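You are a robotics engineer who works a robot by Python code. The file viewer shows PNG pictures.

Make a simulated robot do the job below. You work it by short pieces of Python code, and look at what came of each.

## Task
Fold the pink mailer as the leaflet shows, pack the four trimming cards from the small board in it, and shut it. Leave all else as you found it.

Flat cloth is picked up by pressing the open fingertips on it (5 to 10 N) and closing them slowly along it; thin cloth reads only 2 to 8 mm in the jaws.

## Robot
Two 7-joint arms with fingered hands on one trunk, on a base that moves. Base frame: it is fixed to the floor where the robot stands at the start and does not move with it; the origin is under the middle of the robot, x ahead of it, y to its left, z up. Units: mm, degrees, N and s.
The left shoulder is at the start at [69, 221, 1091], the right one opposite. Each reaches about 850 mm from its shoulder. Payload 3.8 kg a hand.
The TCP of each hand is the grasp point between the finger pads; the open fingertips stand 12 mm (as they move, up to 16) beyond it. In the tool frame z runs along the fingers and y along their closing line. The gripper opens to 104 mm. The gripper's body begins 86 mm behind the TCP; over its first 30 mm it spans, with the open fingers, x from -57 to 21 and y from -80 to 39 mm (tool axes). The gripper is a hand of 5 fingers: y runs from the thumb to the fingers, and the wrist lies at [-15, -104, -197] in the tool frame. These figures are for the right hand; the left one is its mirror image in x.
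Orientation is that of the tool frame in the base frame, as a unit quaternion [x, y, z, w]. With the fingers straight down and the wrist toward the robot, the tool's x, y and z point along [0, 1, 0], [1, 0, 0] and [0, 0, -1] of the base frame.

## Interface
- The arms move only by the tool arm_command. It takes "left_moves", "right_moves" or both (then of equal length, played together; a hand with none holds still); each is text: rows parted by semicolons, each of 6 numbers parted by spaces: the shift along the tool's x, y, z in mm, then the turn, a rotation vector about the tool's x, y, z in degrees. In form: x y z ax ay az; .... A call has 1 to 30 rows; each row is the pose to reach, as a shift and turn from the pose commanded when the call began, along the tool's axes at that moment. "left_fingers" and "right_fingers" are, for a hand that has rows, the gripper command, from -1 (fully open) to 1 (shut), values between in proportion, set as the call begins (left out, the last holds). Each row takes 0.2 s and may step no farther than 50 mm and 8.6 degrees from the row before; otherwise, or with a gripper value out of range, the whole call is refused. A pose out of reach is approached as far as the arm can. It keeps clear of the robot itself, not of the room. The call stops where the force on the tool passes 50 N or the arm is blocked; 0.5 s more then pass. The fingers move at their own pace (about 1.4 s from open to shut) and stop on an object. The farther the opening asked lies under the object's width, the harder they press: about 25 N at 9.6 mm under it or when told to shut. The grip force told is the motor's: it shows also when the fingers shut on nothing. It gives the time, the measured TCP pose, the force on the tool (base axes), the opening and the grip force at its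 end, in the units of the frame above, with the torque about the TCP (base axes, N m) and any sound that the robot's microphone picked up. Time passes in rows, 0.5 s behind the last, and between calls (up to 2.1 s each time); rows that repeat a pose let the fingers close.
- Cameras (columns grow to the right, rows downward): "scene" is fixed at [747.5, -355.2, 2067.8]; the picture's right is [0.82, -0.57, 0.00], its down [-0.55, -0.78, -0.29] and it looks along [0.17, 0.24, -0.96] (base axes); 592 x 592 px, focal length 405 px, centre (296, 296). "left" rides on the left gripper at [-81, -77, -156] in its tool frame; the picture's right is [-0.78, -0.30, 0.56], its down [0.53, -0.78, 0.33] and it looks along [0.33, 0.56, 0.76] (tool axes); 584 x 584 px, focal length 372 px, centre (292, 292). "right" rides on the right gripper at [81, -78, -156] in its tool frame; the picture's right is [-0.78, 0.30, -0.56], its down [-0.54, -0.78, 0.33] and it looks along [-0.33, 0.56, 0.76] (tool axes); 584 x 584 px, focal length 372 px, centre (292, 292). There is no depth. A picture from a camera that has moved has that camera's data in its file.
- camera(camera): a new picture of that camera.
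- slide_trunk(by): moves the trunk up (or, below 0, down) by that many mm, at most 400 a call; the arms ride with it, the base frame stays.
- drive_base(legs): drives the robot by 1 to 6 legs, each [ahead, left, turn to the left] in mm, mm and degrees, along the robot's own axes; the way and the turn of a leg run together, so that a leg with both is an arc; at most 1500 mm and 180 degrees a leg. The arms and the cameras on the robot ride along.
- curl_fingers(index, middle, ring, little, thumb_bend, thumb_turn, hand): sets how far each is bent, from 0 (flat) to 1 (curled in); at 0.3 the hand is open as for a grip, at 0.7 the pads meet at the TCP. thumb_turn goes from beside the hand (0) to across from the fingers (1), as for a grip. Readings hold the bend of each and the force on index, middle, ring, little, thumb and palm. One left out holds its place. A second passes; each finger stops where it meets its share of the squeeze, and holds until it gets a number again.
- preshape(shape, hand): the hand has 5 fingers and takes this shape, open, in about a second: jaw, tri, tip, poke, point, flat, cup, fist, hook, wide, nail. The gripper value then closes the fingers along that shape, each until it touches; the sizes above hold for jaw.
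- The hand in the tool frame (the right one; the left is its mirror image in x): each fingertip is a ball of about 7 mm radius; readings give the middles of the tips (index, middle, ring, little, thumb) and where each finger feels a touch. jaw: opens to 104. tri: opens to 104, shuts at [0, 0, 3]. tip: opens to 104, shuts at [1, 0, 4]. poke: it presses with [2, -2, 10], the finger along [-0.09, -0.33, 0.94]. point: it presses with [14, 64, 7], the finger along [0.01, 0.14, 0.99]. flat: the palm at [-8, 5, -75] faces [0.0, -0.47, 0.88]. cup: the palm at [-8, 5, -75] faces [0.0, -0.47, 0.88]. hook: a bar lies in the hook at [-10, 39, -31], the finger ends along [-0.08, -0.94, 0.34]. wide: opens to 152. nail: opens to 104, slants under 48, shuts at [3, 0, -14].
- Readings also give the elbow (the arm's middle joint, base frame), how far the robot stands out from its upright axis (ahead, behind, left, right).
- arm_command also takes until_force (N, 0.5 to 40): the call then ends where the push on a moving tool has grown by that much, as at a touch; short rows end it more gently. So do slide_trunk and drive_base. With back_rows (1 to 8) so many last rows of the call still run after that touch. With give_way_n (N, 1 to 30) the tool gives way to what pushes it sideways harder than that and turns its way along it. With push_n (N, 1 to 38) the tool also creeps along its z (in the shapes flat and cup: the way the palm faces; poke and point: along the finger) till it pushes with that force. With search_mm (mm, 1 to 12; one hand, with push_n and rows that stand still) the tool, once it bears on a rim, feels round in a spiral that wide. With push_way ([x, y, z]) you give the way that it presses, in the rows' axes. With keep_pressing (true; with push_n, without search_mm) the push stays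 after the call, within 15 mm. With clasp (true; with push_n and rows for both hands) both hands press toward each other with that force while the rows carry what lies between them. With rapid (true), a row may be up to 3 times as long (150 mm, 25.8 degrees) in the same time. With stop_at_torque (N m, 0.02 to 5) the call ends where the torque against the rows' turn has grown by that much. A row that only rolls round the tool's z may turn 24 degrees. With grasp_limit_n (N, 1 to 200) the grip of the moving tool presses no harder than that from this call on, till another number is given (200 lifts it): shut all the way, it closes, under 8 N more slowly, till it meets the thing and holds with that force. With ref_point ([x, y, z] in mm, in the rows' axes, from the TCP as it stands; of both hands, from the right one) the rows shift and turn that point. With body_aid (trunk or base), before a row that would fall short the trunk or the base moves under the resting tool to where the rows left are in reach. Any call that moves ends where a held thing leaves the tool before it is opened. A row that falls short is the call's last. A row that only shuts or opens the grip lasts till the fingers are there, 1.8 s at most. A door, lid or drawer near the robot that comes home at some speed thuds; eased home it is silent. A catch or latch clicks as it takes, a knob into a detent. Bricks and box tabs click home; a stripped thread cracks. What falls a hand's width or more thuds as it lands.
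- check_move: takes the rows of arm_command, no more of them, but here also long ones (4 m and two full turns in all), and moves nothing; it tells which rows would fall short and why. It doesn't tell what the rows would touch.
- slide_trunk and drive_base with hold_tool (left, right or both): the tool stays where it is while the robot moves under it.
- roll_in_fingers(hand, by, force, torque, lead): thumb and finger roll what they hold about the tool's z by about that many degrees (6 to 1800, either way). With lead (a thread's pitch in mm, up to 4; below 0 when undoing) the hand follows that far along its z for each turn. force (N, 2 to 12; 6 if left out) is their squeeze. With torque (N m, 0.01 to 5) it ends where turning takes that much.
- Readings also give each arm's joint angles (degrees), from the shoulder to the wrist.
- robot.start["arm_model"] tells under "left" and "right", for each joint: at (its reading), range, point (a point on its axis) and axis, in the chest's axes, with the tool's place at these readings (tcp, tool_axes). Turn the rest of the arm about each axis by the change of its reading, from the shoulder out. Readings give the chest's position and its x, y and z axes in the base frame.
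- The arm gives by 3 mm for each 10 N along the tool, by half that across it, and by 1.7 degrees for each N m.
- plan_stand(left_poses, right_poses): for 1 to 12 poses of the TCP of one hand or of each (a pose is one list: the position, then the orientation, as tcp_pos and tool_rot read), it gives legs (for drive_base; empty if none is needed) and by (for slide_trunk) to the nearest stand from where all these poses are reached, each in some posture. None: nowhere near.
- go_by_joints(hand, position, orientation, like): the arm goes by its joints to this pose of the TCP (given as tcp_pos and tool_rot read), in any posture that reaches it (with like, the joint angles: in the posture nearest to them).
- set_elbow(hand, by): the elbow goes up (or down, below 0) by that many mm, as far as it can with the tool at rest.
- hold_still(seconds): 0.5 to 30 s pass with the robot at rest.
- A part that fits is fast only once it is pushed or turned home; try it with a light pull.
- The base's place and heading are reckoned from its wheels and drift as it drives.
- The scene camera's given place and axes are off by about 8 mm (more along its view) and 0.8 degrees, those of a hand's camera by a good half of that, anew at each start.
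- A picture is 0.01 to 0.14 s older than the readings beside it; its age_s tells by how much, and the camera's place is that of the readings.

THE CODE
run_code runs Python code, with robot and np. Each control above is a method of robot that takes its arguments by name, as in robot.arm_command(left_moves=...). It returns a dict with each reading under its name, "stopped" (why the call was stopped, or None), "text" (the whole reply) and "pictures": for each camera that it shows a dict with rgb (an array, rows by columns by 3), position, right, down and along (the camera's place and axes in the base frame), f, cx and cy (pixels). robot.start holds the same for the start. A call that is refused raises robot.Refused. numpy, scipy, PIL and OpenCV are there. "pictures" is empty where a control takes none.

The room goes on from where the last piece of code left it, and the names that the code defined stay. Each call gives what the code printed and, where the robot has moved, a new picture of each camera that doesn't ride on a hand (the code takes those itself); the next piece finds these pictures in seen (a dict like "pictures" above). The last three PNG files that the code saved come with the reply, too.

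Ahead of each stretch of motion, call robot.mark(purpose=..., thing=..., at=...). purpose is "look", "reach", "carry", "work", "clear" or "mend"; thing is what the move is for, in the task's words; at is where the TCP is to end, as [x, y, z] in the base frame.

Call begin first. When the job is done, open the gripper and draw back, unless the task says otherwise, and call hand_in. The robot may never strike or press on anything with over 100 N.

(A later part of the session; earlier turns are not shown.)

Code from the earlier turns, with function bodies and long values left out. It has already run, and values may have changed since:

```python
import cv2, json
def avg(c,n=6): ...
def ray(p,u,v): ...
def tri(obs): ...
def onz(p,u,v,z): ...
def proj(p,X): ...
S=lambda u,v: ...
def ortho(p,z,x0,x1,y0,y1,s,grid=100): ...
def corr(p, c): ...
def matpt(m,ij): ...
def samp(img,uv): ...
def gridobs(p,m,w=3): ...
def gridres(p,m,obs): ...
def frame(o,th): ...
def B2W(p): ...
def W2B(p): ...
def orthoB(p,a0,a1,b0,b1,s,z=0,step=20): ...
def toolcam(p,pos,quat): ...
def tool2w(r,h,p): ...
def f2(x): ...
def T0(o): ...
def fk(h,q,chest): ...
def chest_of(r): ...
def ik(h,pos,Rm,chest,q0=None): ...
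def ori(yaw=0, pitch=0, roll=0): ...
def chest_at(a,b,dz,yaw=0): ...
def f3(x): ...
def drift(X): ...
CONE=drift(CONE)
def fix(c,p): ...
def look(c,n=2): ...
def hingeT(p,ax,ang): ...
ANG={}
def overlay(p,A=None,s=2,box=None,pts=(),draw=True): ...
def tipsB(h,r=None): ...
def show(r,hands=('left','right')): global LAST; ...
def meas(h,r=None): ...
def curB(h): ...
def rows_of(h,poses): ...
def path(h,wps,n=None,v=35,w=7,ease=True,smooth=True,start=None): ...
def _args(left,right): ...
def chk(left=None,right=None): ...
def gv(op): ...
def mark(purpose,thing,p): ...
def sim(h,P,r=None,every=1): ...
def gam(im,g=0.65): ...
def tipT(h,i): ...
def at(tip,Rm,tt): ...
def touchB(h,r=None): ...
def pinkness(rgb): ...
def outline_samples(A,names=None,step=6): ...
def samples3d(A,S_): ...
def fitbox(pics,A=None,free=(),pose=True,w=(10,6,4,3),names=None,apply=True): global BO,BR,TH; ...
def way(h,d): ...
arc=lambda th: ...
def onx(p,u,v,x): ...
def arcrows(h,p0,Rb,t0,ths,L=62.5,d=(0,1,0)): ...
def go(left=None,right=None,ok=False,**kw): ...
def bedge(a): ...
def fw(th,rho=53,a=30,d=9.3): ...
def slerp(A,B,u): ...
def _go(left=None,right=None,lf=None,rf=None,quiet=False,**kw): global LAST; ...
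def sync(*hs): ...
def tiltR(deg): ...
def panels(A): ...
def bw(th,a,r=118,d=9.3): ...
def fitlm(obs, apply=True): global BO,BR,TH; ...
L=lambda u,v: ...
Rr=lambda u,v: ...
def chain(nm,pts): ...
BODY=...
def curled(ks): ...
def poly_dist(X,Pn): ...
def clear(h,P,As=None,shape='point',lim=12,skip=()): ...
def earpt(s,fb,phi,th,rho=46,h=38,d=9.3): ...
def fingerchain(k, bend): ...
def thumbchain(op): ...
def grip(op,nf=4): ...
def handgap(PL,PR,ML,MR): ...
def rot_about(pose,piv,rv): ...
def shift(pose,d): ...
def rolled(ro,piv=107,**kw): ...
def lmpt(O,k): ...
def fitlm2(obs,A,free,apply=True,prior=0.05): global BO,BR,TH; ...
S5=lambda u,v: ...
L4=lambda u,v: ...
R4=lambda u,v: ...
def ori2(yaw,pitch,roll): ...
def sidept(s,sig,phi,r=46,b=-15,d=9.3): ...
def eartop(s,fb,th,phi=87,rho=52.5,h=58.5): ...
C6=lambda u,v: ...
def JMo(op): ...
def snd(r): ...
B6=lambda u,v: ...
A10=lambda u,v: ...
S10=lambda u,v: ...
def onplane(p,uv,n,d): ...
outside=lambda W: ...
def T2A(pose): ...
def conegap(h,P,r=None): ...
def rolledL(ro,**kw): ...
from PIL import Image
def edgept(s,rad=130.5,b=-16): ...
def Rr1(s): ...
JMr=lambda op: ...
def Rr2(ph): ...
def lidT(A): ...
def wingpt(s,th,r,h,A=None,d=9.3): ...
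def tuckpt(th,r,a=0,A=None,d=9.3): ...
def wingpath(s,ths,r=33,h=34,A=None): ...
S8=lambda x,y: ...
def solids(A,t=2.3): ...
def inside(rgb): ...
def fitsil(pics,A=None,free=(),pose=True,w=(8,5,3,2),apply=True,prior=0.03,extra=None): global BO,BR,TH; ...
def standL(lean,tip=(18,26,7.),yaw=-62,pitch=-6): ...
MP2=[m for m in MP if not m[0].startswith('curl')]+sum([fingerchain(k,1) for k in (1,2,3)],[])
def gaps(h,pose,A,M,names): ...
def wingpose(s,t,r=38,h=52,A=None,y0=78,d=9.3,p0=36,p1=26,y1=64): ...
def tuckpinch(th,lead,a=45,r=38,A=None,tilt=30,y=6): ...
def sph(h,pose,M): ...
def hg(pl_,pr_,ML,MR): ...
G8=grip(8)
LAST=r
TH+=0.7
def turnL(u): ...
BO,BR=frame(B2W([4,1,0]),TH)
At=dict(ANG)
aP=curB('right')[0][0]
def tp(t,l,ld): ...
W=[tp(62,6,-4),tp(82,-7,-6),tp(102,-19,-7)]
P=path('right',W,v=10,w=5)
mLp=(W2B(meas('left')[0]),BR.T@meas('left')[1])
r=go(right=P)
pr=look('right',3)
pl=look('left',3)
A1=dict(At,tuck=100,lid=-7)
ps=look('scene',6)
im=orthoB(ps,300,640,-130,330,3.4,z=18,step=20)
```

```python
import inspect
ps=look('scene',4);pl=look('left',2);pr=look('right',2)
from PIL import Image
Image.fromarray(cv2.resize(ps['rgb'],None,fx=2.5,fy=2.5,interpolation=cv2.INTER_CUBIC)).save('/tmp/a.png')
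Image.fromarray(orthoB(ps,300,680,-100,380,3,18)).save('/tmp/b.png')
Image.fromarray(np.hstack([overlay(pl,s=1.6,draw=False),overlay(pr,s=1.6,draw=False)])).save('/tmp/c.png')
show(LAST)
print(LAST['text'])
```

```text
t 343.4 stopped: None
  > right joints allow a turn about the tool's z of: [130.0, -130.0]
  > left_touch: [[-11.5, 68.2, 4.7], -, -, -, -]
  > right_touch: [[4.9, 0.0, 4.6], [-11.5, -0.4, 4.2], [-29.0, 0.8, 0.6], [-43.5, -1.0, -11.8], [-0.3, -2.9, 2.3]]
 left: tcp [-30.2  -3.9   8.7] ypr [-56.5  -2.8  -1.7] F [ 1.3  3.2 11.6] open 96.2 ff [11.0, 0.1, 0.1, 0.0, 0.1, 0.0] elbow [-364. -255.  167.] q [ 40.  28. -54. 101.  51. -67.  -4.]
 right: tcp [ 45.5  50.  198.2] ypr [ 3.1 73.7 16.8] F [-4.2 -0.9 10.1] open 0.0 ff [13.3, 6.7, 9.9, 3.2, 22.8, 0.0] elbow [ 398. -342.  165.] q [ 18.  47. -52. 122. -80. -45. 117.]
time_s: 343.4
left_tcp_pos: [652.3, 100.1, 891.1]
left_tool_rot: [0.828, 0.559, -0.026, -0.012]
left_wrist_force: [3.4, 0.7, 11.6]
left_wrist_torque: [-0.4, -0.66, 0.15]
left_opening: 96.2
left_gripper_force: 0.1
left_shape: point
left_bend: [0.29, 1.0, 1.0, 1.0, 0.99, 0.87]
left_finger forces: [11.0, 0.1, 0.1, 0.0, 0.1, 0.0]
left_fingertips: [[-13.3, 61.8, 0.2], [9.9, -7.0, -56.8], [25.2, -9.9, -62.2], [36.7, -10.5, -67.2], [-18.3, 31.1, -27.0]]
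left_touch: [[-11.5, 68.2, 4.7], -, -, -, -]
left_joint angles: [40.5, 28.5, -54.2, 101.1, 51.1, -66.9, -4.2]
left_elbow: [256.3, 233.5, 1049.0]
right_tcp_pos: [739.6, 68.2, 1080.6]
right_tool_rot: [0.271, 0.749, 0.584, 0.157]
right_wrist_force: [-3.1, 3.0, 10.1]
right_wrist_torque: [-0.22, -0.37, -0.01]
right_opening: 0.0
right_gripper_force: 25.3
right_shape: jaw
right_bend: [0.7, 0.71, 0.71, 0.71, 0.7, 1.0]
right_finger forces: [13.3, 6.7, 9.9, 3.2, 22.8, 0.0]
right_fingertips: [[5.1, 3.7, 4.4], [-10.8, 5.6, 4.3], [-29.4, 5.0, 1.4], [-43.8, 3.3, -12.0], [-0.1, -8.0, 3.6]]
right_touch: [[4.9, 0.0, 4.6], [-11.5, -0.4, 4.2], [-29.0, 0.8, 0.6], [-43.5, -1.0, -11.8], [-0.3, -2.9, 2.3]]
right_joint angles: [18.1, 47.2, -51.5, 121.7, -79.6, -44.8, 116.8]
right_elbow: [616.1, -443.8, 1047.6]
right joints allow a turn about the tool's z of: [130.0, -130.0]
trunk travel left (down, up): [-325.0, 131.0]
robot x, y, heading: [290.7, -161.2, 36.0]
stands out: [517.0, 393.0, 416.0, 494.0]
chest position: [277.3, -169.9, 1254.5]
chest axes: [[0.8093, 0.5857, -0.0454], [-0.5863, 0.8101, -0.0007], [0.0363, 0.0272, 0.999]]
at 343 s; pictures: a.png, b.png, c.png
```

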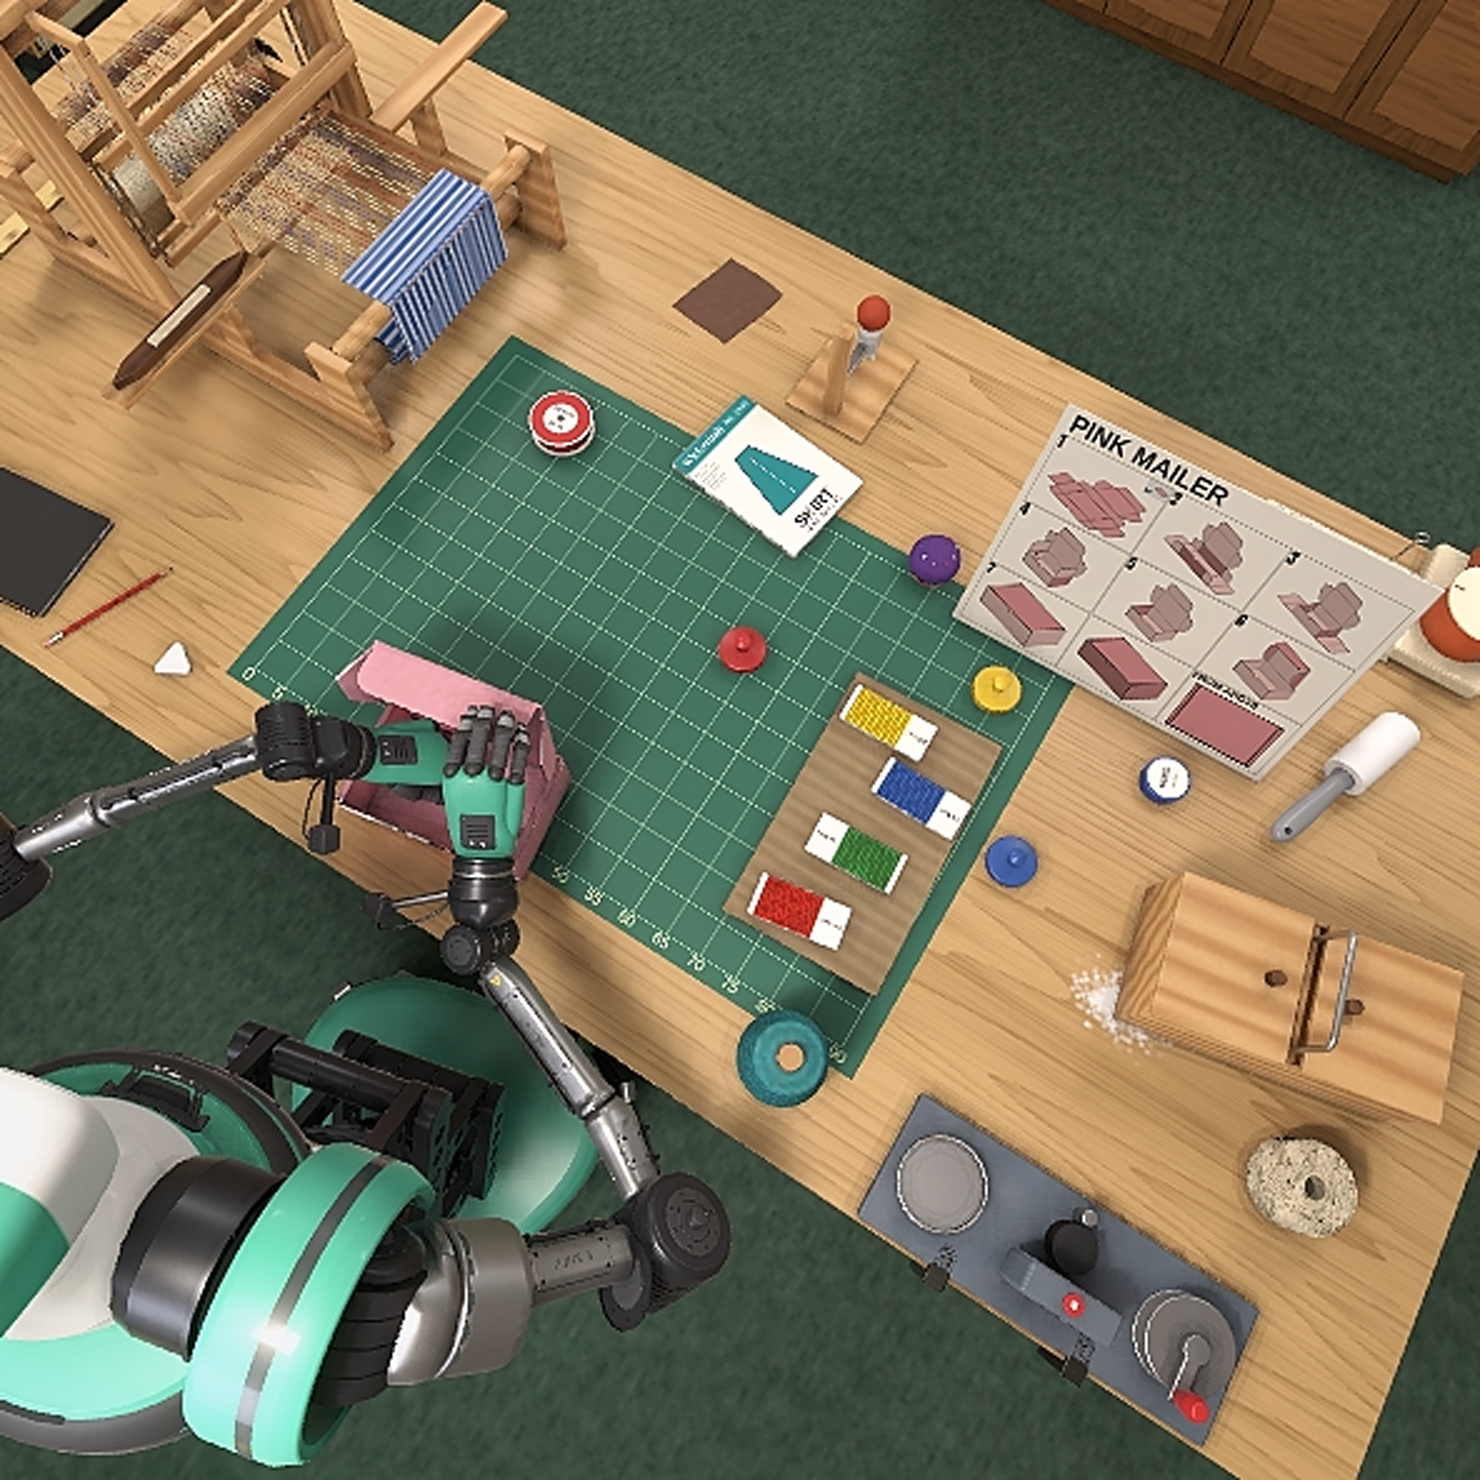

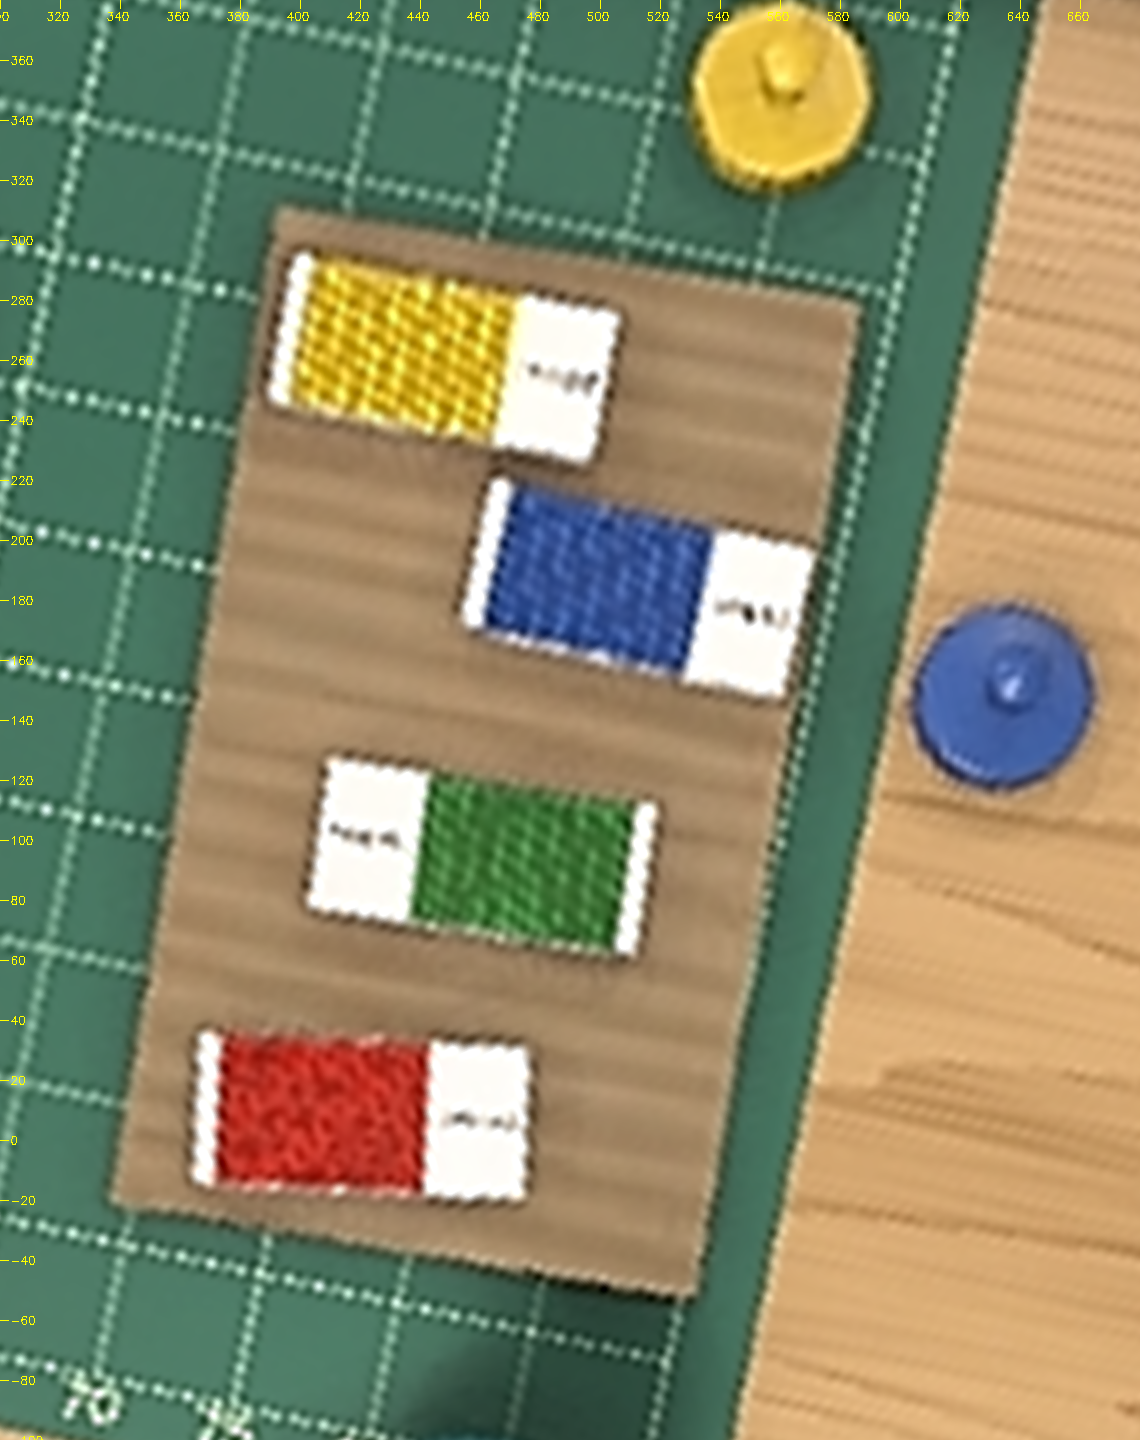

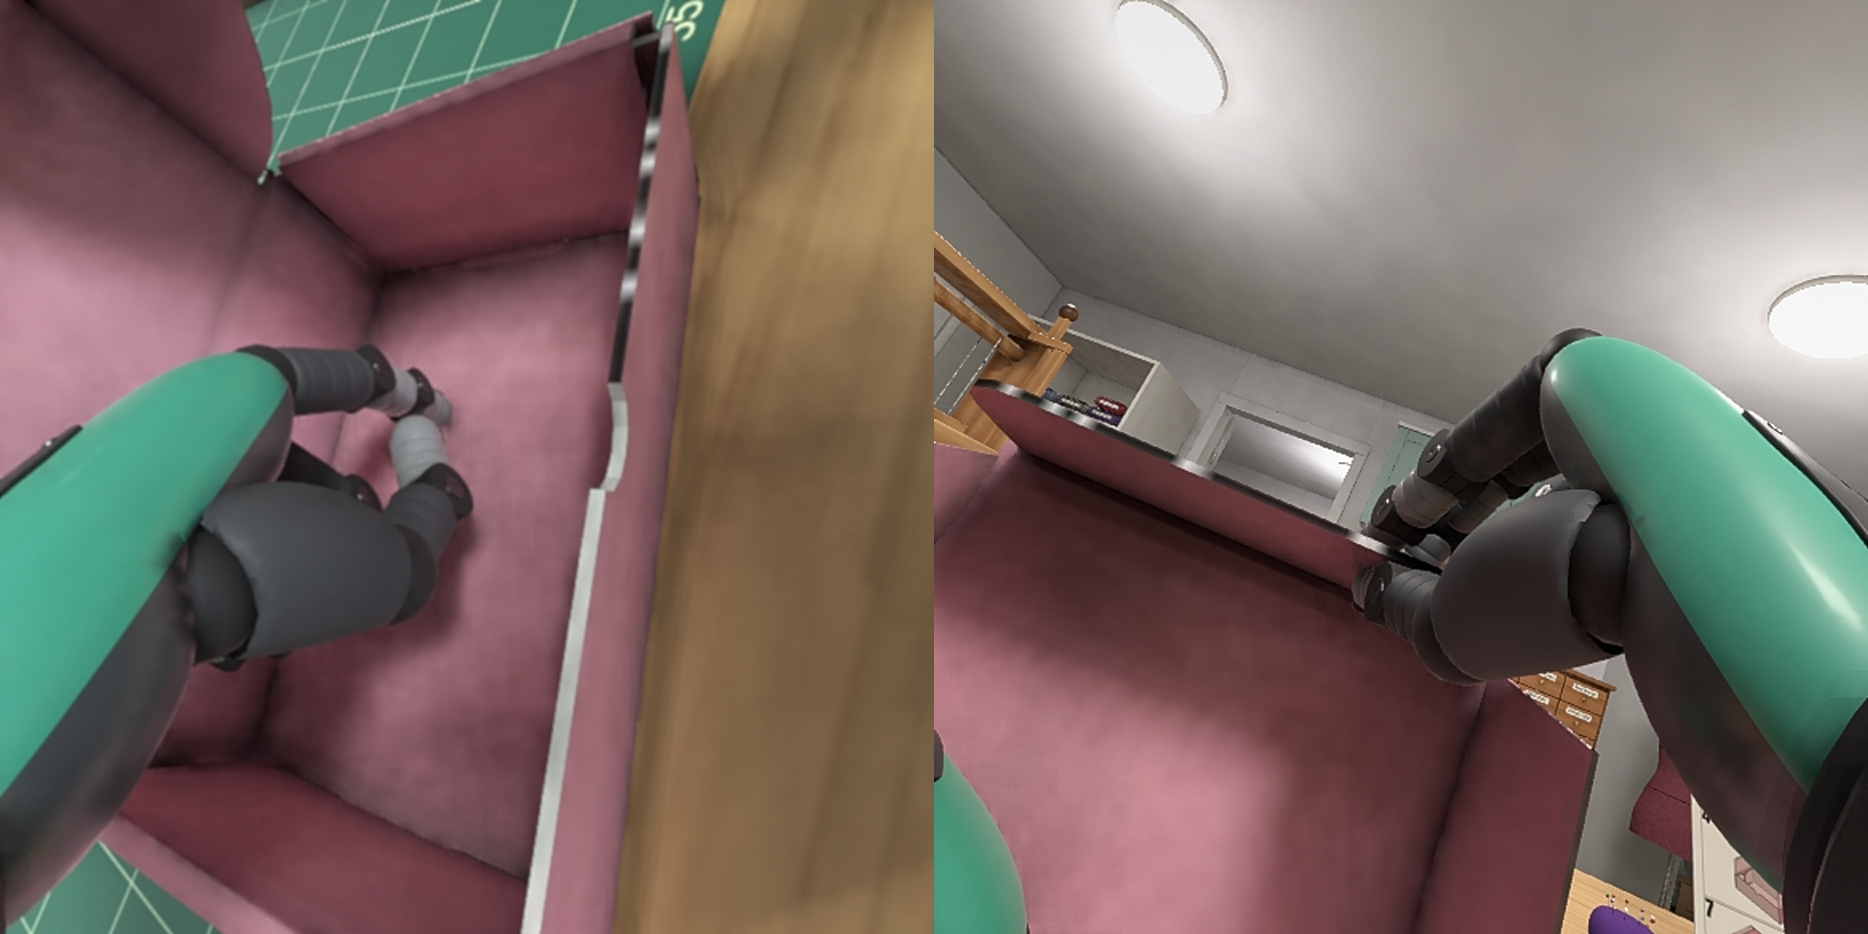

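```python
print([ (m[0],np.round(m[1]),m[2]) for m in grip(70)])
print([ (m[0],np.round(m[1]),m[2]) for m in MP2 if m not in BODY] if False else '')
r0=curB('right');l0=curB('left');print(r0[0],l0[0])
for h,P in (('left',l0),('right',r0)):
    c=np.array([81 if h=='right' else -81,-78,-156.]);print(h,'cam',(P[0]+P[1]@c).round(),'wrist',(P[0]+P[1]@np.array([-15 if h=='right' else 15,-104,-197.])).round())
wp=[((55,12,200),ori(3,72,16)),((130,-15,205),ori(0,55,10)),((300,-15,170),ori(-2,22,3)),((415,0,110),ori(-2.5,0,0))]
PR=path('right',wp,v=45,w=7.5);print(len(PR))
handgap([l0]*len(PR),PR,MP2,grip(70));conegap('right',PR);sim('right',PR);chk(right=PR)
A=dict(ANG,tuck=45);clear('right',PR[:8],A,grip(70),lim=25)
```

```text
3.25), ('palm', array([ -10.,  -79., -171.]), 34.375), ('palm', array([ -11.,  -84., -176.]), 35.5), ('palm', array([ -12.,  -89., -182.]), 36.625), ('palm', array([ -13.,  -94., -187.]), 37.75), ('palm', array([ -14.,  -99., -192.]), 38.875), ('palmT', array([ -15., -104., -197.]), 40), ('palm', array([-40.,  14., -88.]), 17.0), ('palm', array([-39.,   8., -92.]), 17.833333333333336), ('palm', array([-37.,   1., -97.]), 18.666666666666668), ('palm', array([ -36.,   -6., -102.]), 19.5), ('palm', array([ -35.,  -12., -106.]), 20.333333333333332), ('palm', array([ -33.,  -19., -110.]), 21.166666666666668), ('palm', array([ -32.,  -25., -115.]), 22.0), ('palm', array([ -31.,  -30., -120.]), 23.125), ('palm', array([ -30.,  -35., -125.]), 24.25), ('palm', array([ -29.,  -40., -130.]), 25.375), ('palm', array([ -28.,  -45., -136.]), 26.5), ('palm', array([ -27.,  -50., -141.]), 27.625), ('palm', array([ -26.,  -55., -146.]), 28.75), ('palm', array([ -25.,  -60., -151.]), 29.875), ('palm', array([ -24.,  -64., -156.]), 31.0), ('palm', array([ -22.,  -69., -161.]),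 32.125), ('palm', array([ -21.,  -74., -166.]), 33.25), ('palm', array([ -20.,  -79., -171.]), 34.375), ('palm', array([ -19.,  -84., -176.]), 35.5), ('palm', array([ -18.,  -89., -182.]), 36.625), ('palm', array([ -17.,  -94., -187.]), 37.75), ('palm', array([ -16.,  -99., -192.]), 38.875), ('palmT', array([ -15., -104., -197.]), 40), ('palm', array([-16.,  18., -85.]), 18.0), ('palm', array([-16.,  12., -89.]), 19.142857142857146), ('palm', array([-16.,   6., -93.]), 20.285714285714285), ('palm', array([-16.,  -0., -97.]), 21.428571428571427), ('palm', array([ -15.,   -7., -100.]), 22.57142857142857), ('palm', array([ -15.,  -13., -104.]), 23.714285714285715), ('palm', array([ -15.,  -19., -108.]), 24.857142857142858), ('palmT', array([ -15.,  -25., -112.]), 26), ('cam', array([ -15., -104., -197.]), 10.0), ('cam', array([  -9., -102., -194.]), 10.133333333333335), ('cam', array([  -2., -101., -192.]), 10.266666666666667), ('cam', array([   4.,  -99., -189.]), 10.4), ('cam', array([  11.,  -97., -186.]), 10.533333333333335), ('cam', array([  17.,  -95., -183.]), 10.666666666666668), ('cam', array([  23.,  -94., -181.]), 10.8), ('cam', array([  30.,  -92., -178.]), 10.933333333333334), ('cam', array([  36.,  -90., -175.]), 11.066666666666666), ('cam', array([  43.,  -88., -172.]), 11.2), ('cam', array([  49.,  -87., -170.]), 11.333333333333334), ('cam', array([  55.,  -85., -167.]), 11.466666666666665), ('cam', array([  62.,  -83., -164.]), 11.600000000000001), ('cam', array([  68.,  -81., -161.]), 11.733333333333334), ('cam', array([  75.,  -80., -159.]), 11.866666666666665), ('cam', array([  81.,  -78., -156.]), 12.0), ('cam', array([  84.,  -82., -162.]), 19.0), ('camT', array([  86.,  -86., -168.]), 26), ('th', array([ 15., -35., -85.]), 17.0), ('th', array([ 14.,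 -37., -78.]), 16.200000000000003), ('th', array([ 12., -39., -70.]), 15.399999999999999), ('th', array([ 11., -41., -63.]), 14.600000000000001), ('th', array([  9., -43., -55.]), 13.8), ('th', array([  8., -45., -48.]), 13.0), ('th', array([  7., -46., -41.]), 12.25), ('th', array([  6., -46., -34.]), 11.5), ('th', array([  4., -46., -27.]), 10.75), ('th', array([  3., -46., -20.]), 10.0), ('th', array([  2., -45., -12.]), 9.166666666666668), ('th', array([  1., -44.,  -5.]), 8.333333333333334), ('thT', array([  0., -42.,   3.]), 7.5), ('f0', array([ 10.,  24., -72.]), 12.0), ('f0', array([ 10.,  28., -66.]), 11.666666666666666), ('f0', array([  9.,  32., -60.]), 11.333333333333332), ('f0', array([  9.,  36., -54.]), 11.0), ('f0', array([  9.,  39., -48.]), 10.666666666666666), ('f0', array([  8.,  43., -42.]), 10.333333333333334), ('f0', array([  8.,  47., -36.]), 10.0), ('f0', array([  7.,  47., -28.]), 9.333333333333334), ('f0', array([  7.,  46., -21.]), 8.666666666666668), ('f0', array([  6.,  46., -13.]), 8.0), ('f0', array([ 6., 44., -3.]), 7.5), ('f0T', array([ 6., 42.,  6.]), 7), ('f1', array([-10.,  24., -72.]), 12.0), ('f1', array([-10.,  28., -66.]), 11.666666666666666), ('f1', array([-10.,  32., -60.]), 11.333333333333332), ('f1', array([-10.,  36., -54.]), 11.0), ('f1', array([-10.,  39., -48.]), 10.666666666666666), ('f1', array([-10.,  43., -42.]), 10.333333333333334), ('f1', array([-10.,  47., -36.]), 10.0), ('f1', array([-11.,  47., -28.]), 9.333333333333334), ('f1', array([-11.,  46., -21.]), 8.666666666666668), ('f1', array([-11.,  46., -13.]), 8.0), ('f1', array([-11.,  44.,  -3.]), 7.5), ('f1T', array([-11.,  42.,   6.]), 7), ('f2', array([-28.,  24., -74.]), 12.0), ('f2', array([-28.,  28., -68.]), 11.666666666666666), ('f2', array([-28.,  32., -62.]),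 11.333333333333332), ('f2', array([-28.,  36., -56.]), 11.0), ('f2', array([-28.,  39., -50.]), 10.666666666666666), ('f2', array([-28.,  43., -44.]), 10.333333333333334), ('f2', array([-28.,  47., -38.]), 10.0), ('f2', array([-28.,  47., -31.]), 9.333333333333334), ('f2', array([-28.,  46., -24.]), 8.666666666666668), ('f2', array([-28.,  46., -16.]), 8.0), ('f2', array([-28.,  44.,  -6.]), 7.5), ('f2T', array([-28.,  42.,   3.]), 7), ('f3', array([-45.,  24., -80.]), 12.0), ('f3', array([-45.,  29., -74.]), 11.600000000000001), ('f3', array([-45.,  33., -67.]), 11.2), ('f3', array([-44.,  38., -61.]), 10.8), ('f3', array([-44.,  42., -54.]), 10.399999999999999), ('f3', array([-44.,  47., -47.]), 10.0), ('f3', array([-43.,  46., -37.]), 9.0), ('f3', array([-43.,  46., -27.]), 8.0), ('f3', array([-43.,  44., -17.]), 7.5), ('f3T', array([-43.,  42.,  -8.]), 7)]

[ 48.05  53.13 192.52] [-29.25  -6.13   4.07]
left cam [ -41. -106.  168.] wrist [-113.  -37.  209.]
right cam [  25. -136.  169.] wrist [ 130. -149.  146.]
13
hands: ['camT-camT 50', 'camT-camT 65', 'camT-camT 83', 'camT-camT 104', 'camT-camT 126', 'camT-camT 152', 'camT-camT 180', 'camT-camT 208', 'camT-camT 234', 'camT-camT 261', 'camT-camT 285', 'camT-camT 308', 'camT-camT 331']
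cone gap [130, 138, 145, 148, 154, 157, 149, 149, 137, 122, 107, 95, 87]
1 [ 52.  19. 199.] 0.0 [ 14.  51. -51. 128. -78. -48. 114.] elbow [ 412. -358.  177.] d 326
2 [ 63.   3. 202.] 0.0 [ 12.  55. -51. 134. -71. -51. 108.] elbow [ 424. -367.  189.] d 299
3 [ 86.  -8. 204.] 0.0 [ 10.  60. -48. 140. -61. -54. 103.] elbow [ 442. -373.  212.] d 270
4 [116. -14. 205.] 4.3 [ 20.  71. -56. 144. -51. -61. 105.] elbow [ 467. -363.  262.] d 250
5 [148. -15. 204.] 18.9 [ 42.  80. -75. 144. -42. -61. 112.] elbow [ 481. -357.  315.] d 250
6 [183. -15. 200.] 25.1 [ 56.  89. -83. 144. -29. -51. 112.] elbow [ 491. -385.  354.] d 250
7 [221. -15. 192.] 19.5 [ 60.  97. -81. 144. -10. -42. 103.] elbow [ 494. -417.  379.] d 250
8 [259. -15. 182.] 5.2 [ 62. 102. -78. 144.   7. -40.  91.] elbow [ 492. -440.  394.] d 250
9 [295. -15. 171.] 0.0 [ 60. 105. -73. 141.  22. -37.  80.] elbow [ 490. -451.  405.] d 266
10 [328. -14. 159.] 0.0 [ 57. 106. -69. 135.  39. -35.  66.] elbow [ 489. -452.  412.] d 294
11 [359. -10. 144.] 0.0 [ 54. 105. -66. 128.  53. -35.  52.] elbow [ 490. -444.  410.] d 326
12 [388.  -5. 127.] 0.0 [ 53. 102. -65. 121.  64. -38.  40.] elbow [ 492. -431.  402.] d 359
13 [415.   0. 110.] 0.0 [ 53.  98. -64. 113.  71. -42.  30.] elbow [ 493. -416.  390.] d 393
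check: right hand would fall short: row 4, 5, 6, 7, 8, 9, 10, 11, 12, 13 (row 4: joint 4 at its end (1 is at the shoulder); short by 8.0 mm and 2.0 degrees; another posture of the arm reaches the last pose; with body_aid the robot looks for a place from which the rows are in reach)
right fingertips at the last pose, as now bent (base frame): [[907.0, -258.0, 989.0], [916.0, -271.0, 989.0], [925.0, -287.0, 992.0], [931.0, -300.0, 1005.0], [899.0, -269.0, 990.0]]
1 [ 52.  19. 199.] low palmT 116 ['tuck:f0T -3']
2 [ 63.   3. 202.] low palmT 132 ['tuck:f1T -2']
3 [ 86.  -8. 204.] low palmT 155 ['tuck:f0T 11']
4 [116. -14. 205.] low thT 160 []
5 [148. -15. 204.] low thT 162 []
6 [183. -15. 200.] low thT 161 []
7 [221. -15. 192.] low thT 157 []
8 [259. -15. 182.] low thT 151 []
at 343 s; pictures: scene
```

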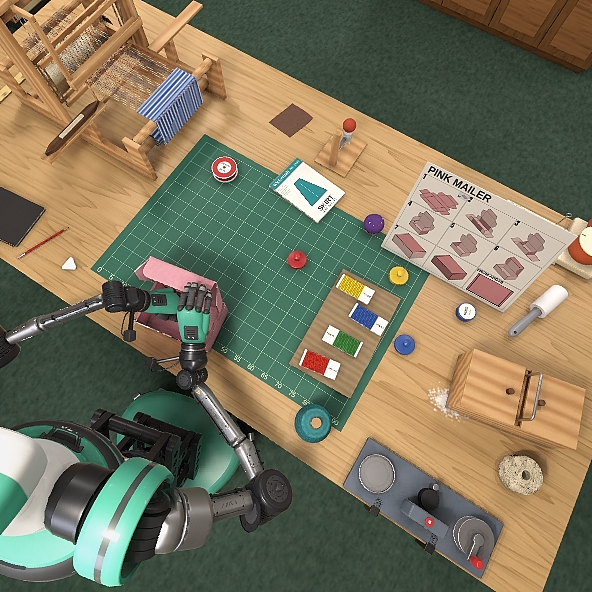

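```python
wp=[((52,16,200),ori(3,72,16)),((105,-2,190),ori(3,62,13)),((190,30,165),ori(2,45,9)),((300,35,135),ori(0,22,4)),((400,5,105),ori(-2.5,3,0))]
PR=path('right',wp,v=45,w=7.5);print(len(PR))
handgap([l0]*len(PR),PR,MP2,grip(70));conegap('right',PR);sim('right',PR);chk(right=PR)
A=dict(ANG,tuck=45);clear('right',PR[:9],A,grip(70),lim=30)
```

```text
12
hands: ['camT-camT 48', 'camT-camT 70', 'camT-camT 98', 'camT-camT 114', 'camT-camT 132', 'camT-camT 159', 'camT-camT 186', 'camT-camT 213', 'camT-camT 241', 'camT-camT 267', 'camT-camT 291', 'camT-camT 314']
cone gap [130, 138, 145, 143, 136, 126, 113, 105, 97, 89, 83, 79]
1 [ 51.  19. 200.] 0.0 [ 14.  51. -52. 128. -77. -48. 113.] elbow [ 411. -357.  176.] d 326
2 [ 70.   4. 197.] 0.0 [ 11.  57. -50. 134. -70. -50. 109.] elbow [ 431. -368.  197.] d 298
3 [107.  -2. 189.] 0.0 [  9.  66. -47. 139. -60. -52. 110.] elbow [ 458. -378.  238.] d 277
4 [141.   9. 180.] 0.0 [ 11.  74. -44. 139. -49. -51. 110.] elbow [ 474. -379.  274.] d 273
5 [175.  27. 169.] 0.0 [ 13.  80. -42. 137. -35. -47. 109.] elbow [ 483. -379.  305.] d 282
6 [211.  32. 159.] 0.0 [ 15.  87. -40. 136. -23. -43. 107.] elbow [ 490. -384.  341.] d 288
7 [246.  34. 150.] 0.0 [ 16.  92. -38. 134.  -9. -38. 102.] elbow [ 492. -390.  370.] d 299
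8 [279.  35. 141.] 0.0 [ 15.  96. -35. 131.   7. -34.  93.] elbow [ 492. -393.  391.] d 315
9 [312.  34. 132.] 0.0 [ 10. 100. -29. 126.  23. -30.  82.] elbow [ 490. -393.  410.] d 334
10 [343.  28. 123.] 0.0 [  4. 106. -24. 123.  36. -27.  75.] elbow [ 484. -388.  439.] d 351
11 [372.  17. 114.] 0.0 [ -3. 114. -22. 119.  46. -21.  71.] elbow [ 471. -377.  475.] d 367
12 [400.   5. 105.] 0.0 [-10. 124. -22. 116.  57. -14.  68.] elbow [ 448. -355.  514.] d 382
check: every row is in reach
right fingertips at the last pose, as now bent (base frame): [[902.0, -243.0, 984.0], [912.0, -256.0, 984.0], [920.0, -272.0, 987.0], [926.0, -285.0, 1000.0], [895.0, -254.0, 985.0]]
1 [ 51.  19. 200.] low palmT 117 ['tuck:f0T -2']
2 [ 70.   4. 197.] low palmT 133 ['tuck:f1T -3']
3 [107.  -2. 189.] low thT 143 ['tuck:f0T 12']
4 [141.   9. 180.] low thT 136 []
5 [175.  27. 169.] low thT 128 []
6 [211.  32. 159.] low thT 122 []
7 [246.  34. 150.] low thT 117 []
8 [279.  35. 141.] low thT 112 []
9 [312.  34. 132.] low thT 107 []
at 343 s; pictures: scene
```

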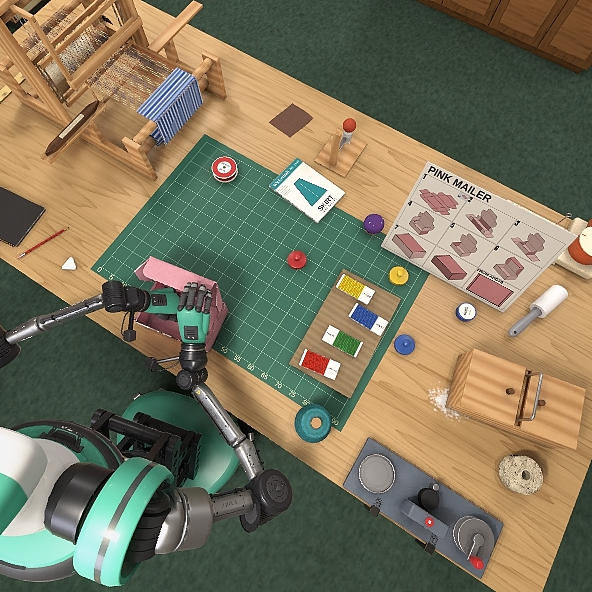

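```python
wl=wingpose(-1,45);print(wl[0],wingpt(-1,45,38,52))
park=shift(wl,(-55,-25,15))
l0=curB('left');lm=meas('left') if callable(meas) else None
print(l0[0],lm[0] if lm is not None else None)
wpl=[((-32,-18,60),ori(-57,0,-2)),((-60,-55,105),ori(-62,10,0)),((-130,-60,115),ori(-68,22,0)),park]
PL0=path('left',wpl,n=10)
wp=[((50,47,196),ori(3,74,17)),((52,16,200),ori(3,72,16)),((105,-2,190),ori(3,62,13)),((190,30,165),ori(2,45,9)),((300,30,135),ori(0,20,4))]
PR=[(np.array([49,49,196.]),r0[1]),(np.array([50,36,198.]),ori(3,73.5,16.5))]
PR+=path('right',wp[1:],n=11,start=PR[-1])
PL=[l0]*3+PL0
print(len(PL),len(PR))
handgap(PL,PR,MP2,grip(70));sim('left',PL);A=dict(ANG,tuck=45);clear('left',PL,A,MP2,lim=30,skip=('floor',));chk(left=PL,right=PR)
```

```text
[-185.55   49.16   81.  ] [-130.45   50.89  114.76]
[-29.25  -6.13   4.07] [652.3 100.1 891.1]
13 13
hands: ['camT-camT 30', 'camT-camT 38', 'camT-camT 52', 'palm-thT 68', 'idx-thT 80', 'idx-thT 101', 'idxT-th 146', 'idx-camT 193', 'idxT-camT 242', 'idxT-camT 291', 'idxT-camT 338', 'idxT-camT 380', 'idxT-camT 420']
1 [-29.  -6.   4.] 0.0 [ 41.  27. -55. 100.  51. -69.  -4.] elbow [-359. -252.  170.] d 446
2 [-29.  -6.   4.] 0.0 [ 41.  27. -55. 100.  51. -69.  -4.] elbow [-359. -252.  170.] d 446
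3 [-29.  -6.   4.] 0.0 [ 41.  27. -55. 100.  51. -69.  -4.] elbow [-359. -252.  170.] d 446
4 [-30. -10.  33.] 0.0 [ 42.  29. -53. 104.  52. -70.  -3.] elbow [-369. -254.  175.] d 428
5 [-32. -18.  60.] 0.0 [ 41.  32. -51. 110.  54. -70.  -1.] elbow [-380. -258.  178.] d 407
6 [-42. -39.  88.] 0.0 [ 38.  38. -47. 118.  57. -67.  -3.] elbow [-407. -278.  183.] d 370
7 [-64. -56. 106.] 0.0 [ 33.  46. -42. 125.  63. -61.  -8.] elbow [-440. -309.  193.] d 340
8 [-103.  -59.  113.] 0.0 [ 24.  55. -33. 126.  79. -52. -23.] elbow [-473. -349.  210.] d 337
9 [-141.  -59.  115.] 0.0 [ 13.  59. -21. 123.  95. -49. -42.] elbow [-488. -382.  218.] d 349
10 [-172.  -48.  113.] 0.0 [  9.  58. -15. 118. 105. -52. -53.] elbow [-487. -392.  215.] d 373
11 [-199.  -28.  109.] 0.0 [ 10.  56. -13. 110. 110. -58. -62.] elbow [-480. -386.  205.] d 407
12 [-222.   -3.  104.] 0.0 [ 15.  52. -14. 100. 113. -63. -68.] elbow [-469. -370.  195.] d 444
13 [-241.   24.   96.] 0.0 [ 21.  48. -15.  89. 115. -69. -74.] elbow [-455. -346.  188.] d 483
1 [-29.  -6.   4.] low idxT -6 ['base:idxT -7', 'front:th 25', 'back:f3 12', 'lid:f3 8', 'wL:palm 21']
2 [-29.  -6.   4.] low idxT -6 ['base:idxT -7', 'front:th 25', 'back:f3 12', 'lid:f3 8', 'wL:palm 21']
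3 [-29.  -6.   4.] low idxT -6 ['base:idxT -7', 'front:th 25', 'back:f3 12', 'lid:f3 8', 'wL:palm 21']
4 [-30. -10.  33.] low idxT 26 ['base:idxT 25', 'front:th 25', 'back:f3 24', 'lid:f3 13', 'wL:palm 26']
5 [-32. -18.  60.] low idxT 56 ['lid:f3 24']
6 [-42. -39.  88.] low idxT 89 []
7 [-64. -56. 106.] low idxT 114 []
8 [-103.  -59.  113.] low th 126 []
9 [-141.  -59.  115.] low th 127 []
10 [-172.  -48.  113.] low th 125 []
11 [-199.  -28.  109.] low th 121 []
12 [-222.   -3.  104.] low th 115 []
13 [-241.   24.   96.] low th 107 []
check: every row is in reach
left fingertips at the last pose, as now bent (base frame): [[586.0, 248.0, 1007.0], [531.0, 322.0, 1018.0], [536.0, 337.0, 1021.0], [542.0, 348.0, 1025.0], [551.0, 270.0, 1013.0]]
right fingertips at the last pose, as now bent (base frame): [[867.0, -146.0, 1015.0], [877.0, -158.0, 1015.0], [886.0, -174.0, 1016.0], [890.0, -189.0, 1027.0], [860.0, -156.0, 1012.0]]
at 343 s; pictures: scene
```

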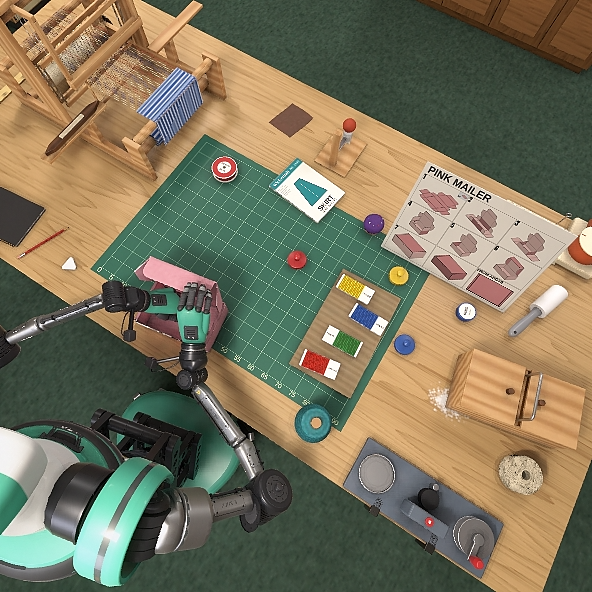

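```python
park=shift(wl,(-45,-45,20))
wpl=[((-32,-18,60),ori(-57,0,-2)),((-60,-52,102),ori(-62,10,0)),((-135,-52,110),ori(-68,22,0)),park]
PL=[l0]*3+path('left',wpl,n=10)
chk(left=PL,right=PR)
mark('clear','lid flap of the pink mailer',PR[-1][0])
r=show(go(left=PL,right=PR,rf=gv(74)));snd(r)
ps=look('scene',4);pl=look('left',2);pr=look('right',3)
ANG['tuck']=42
Image.fromarray(overlay(ps,s=8,box=(100,220,290,380))).save('/tmp/a.png')
Image.fromarray(np.hstack([overlay(pl,s=1.6),overlay(pr,s=1.6,draw=False)])).save('/tmp/c.png')
```

```text
check: every row is in reach
left fingertips at the last pose, as now bent (base frame): [[575.0, 229.0, 1012.0], [520.0, 303.0, 1023.0], [525.0, 318.0, 1026.0], [531.0, 329.0, 1030.0], [541.0, 251.0, 1018.0]]
right fingertips at the last pose, as now bent (base frame): [[867.0, -146.0, 1015.0], [877.0, -158.0, 1015.0], [886.0, -174.0, 1016.0], [890.0, -189.0, 1027.0], [860.0, -156.0, 1012.0]]
  ( left re-synced, off by [-3.1 -3.  -3.1] )
t 346.6 stopped: None
  > left joints allow a turn about the tool's z of: [120.0, -40.0]
  > right joints allow a turn about the tool's z of: [120.0, -330.0]
 left: tcp [-233.6    1.2   97.9] ypr [-72.5  32.6  -0.1] F [0.8 0.2 0.6] open 0.0 ff [0.0, 0.1, 0.0, 0.0, 0.1, 0.0] elbow [-476. -367.  210.] q [ 16.  55. -18.  96. 121. -62. -75.]
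 right: tcp [298.1  29.  134.3] ypr [-0.2 19.8  3.8] F [-0.6 -0.9 -0.4] open 76.0 ff [0.1, 0.0, 0.0, 0.0, 0.0, 0.1] elbow [ 492. -391.  406.] q [ 12.  99. -30. 129.  22. -33.  82.]
t 346.6 stopped: None
  > left joints allow a turn about the tool's z of: [120.0, -40.0]
  > right joints allow a turn about the tool's z of: [120.0, -330.0]
 left: tcp [-233.6    1.2   97.9] ypr [-72.5  32.6  -0.1] F [0.8 0.2 0.6] open 0.0 ff [0.0, 0.1, 0.0, 0.0, 0.1, 0.0] elbow [-476. -367.  210.] q [ 16.  55. -18.  96. 121. -62. -75.]
 right: tcp [298.1  29.  134.3] ypr [-0.2 19.8  3.8] F [-0.6 -0.9 -0.4] open 76.0 ff [0.1, 0.0, 0.0, 0.0, 0.0, 0.1] elbow [ 492. -391.  406.] q [ 12.  99. -30. 129.  22. -33.  82.]
at 347 s; pictures: scene, a.png, c.png
```

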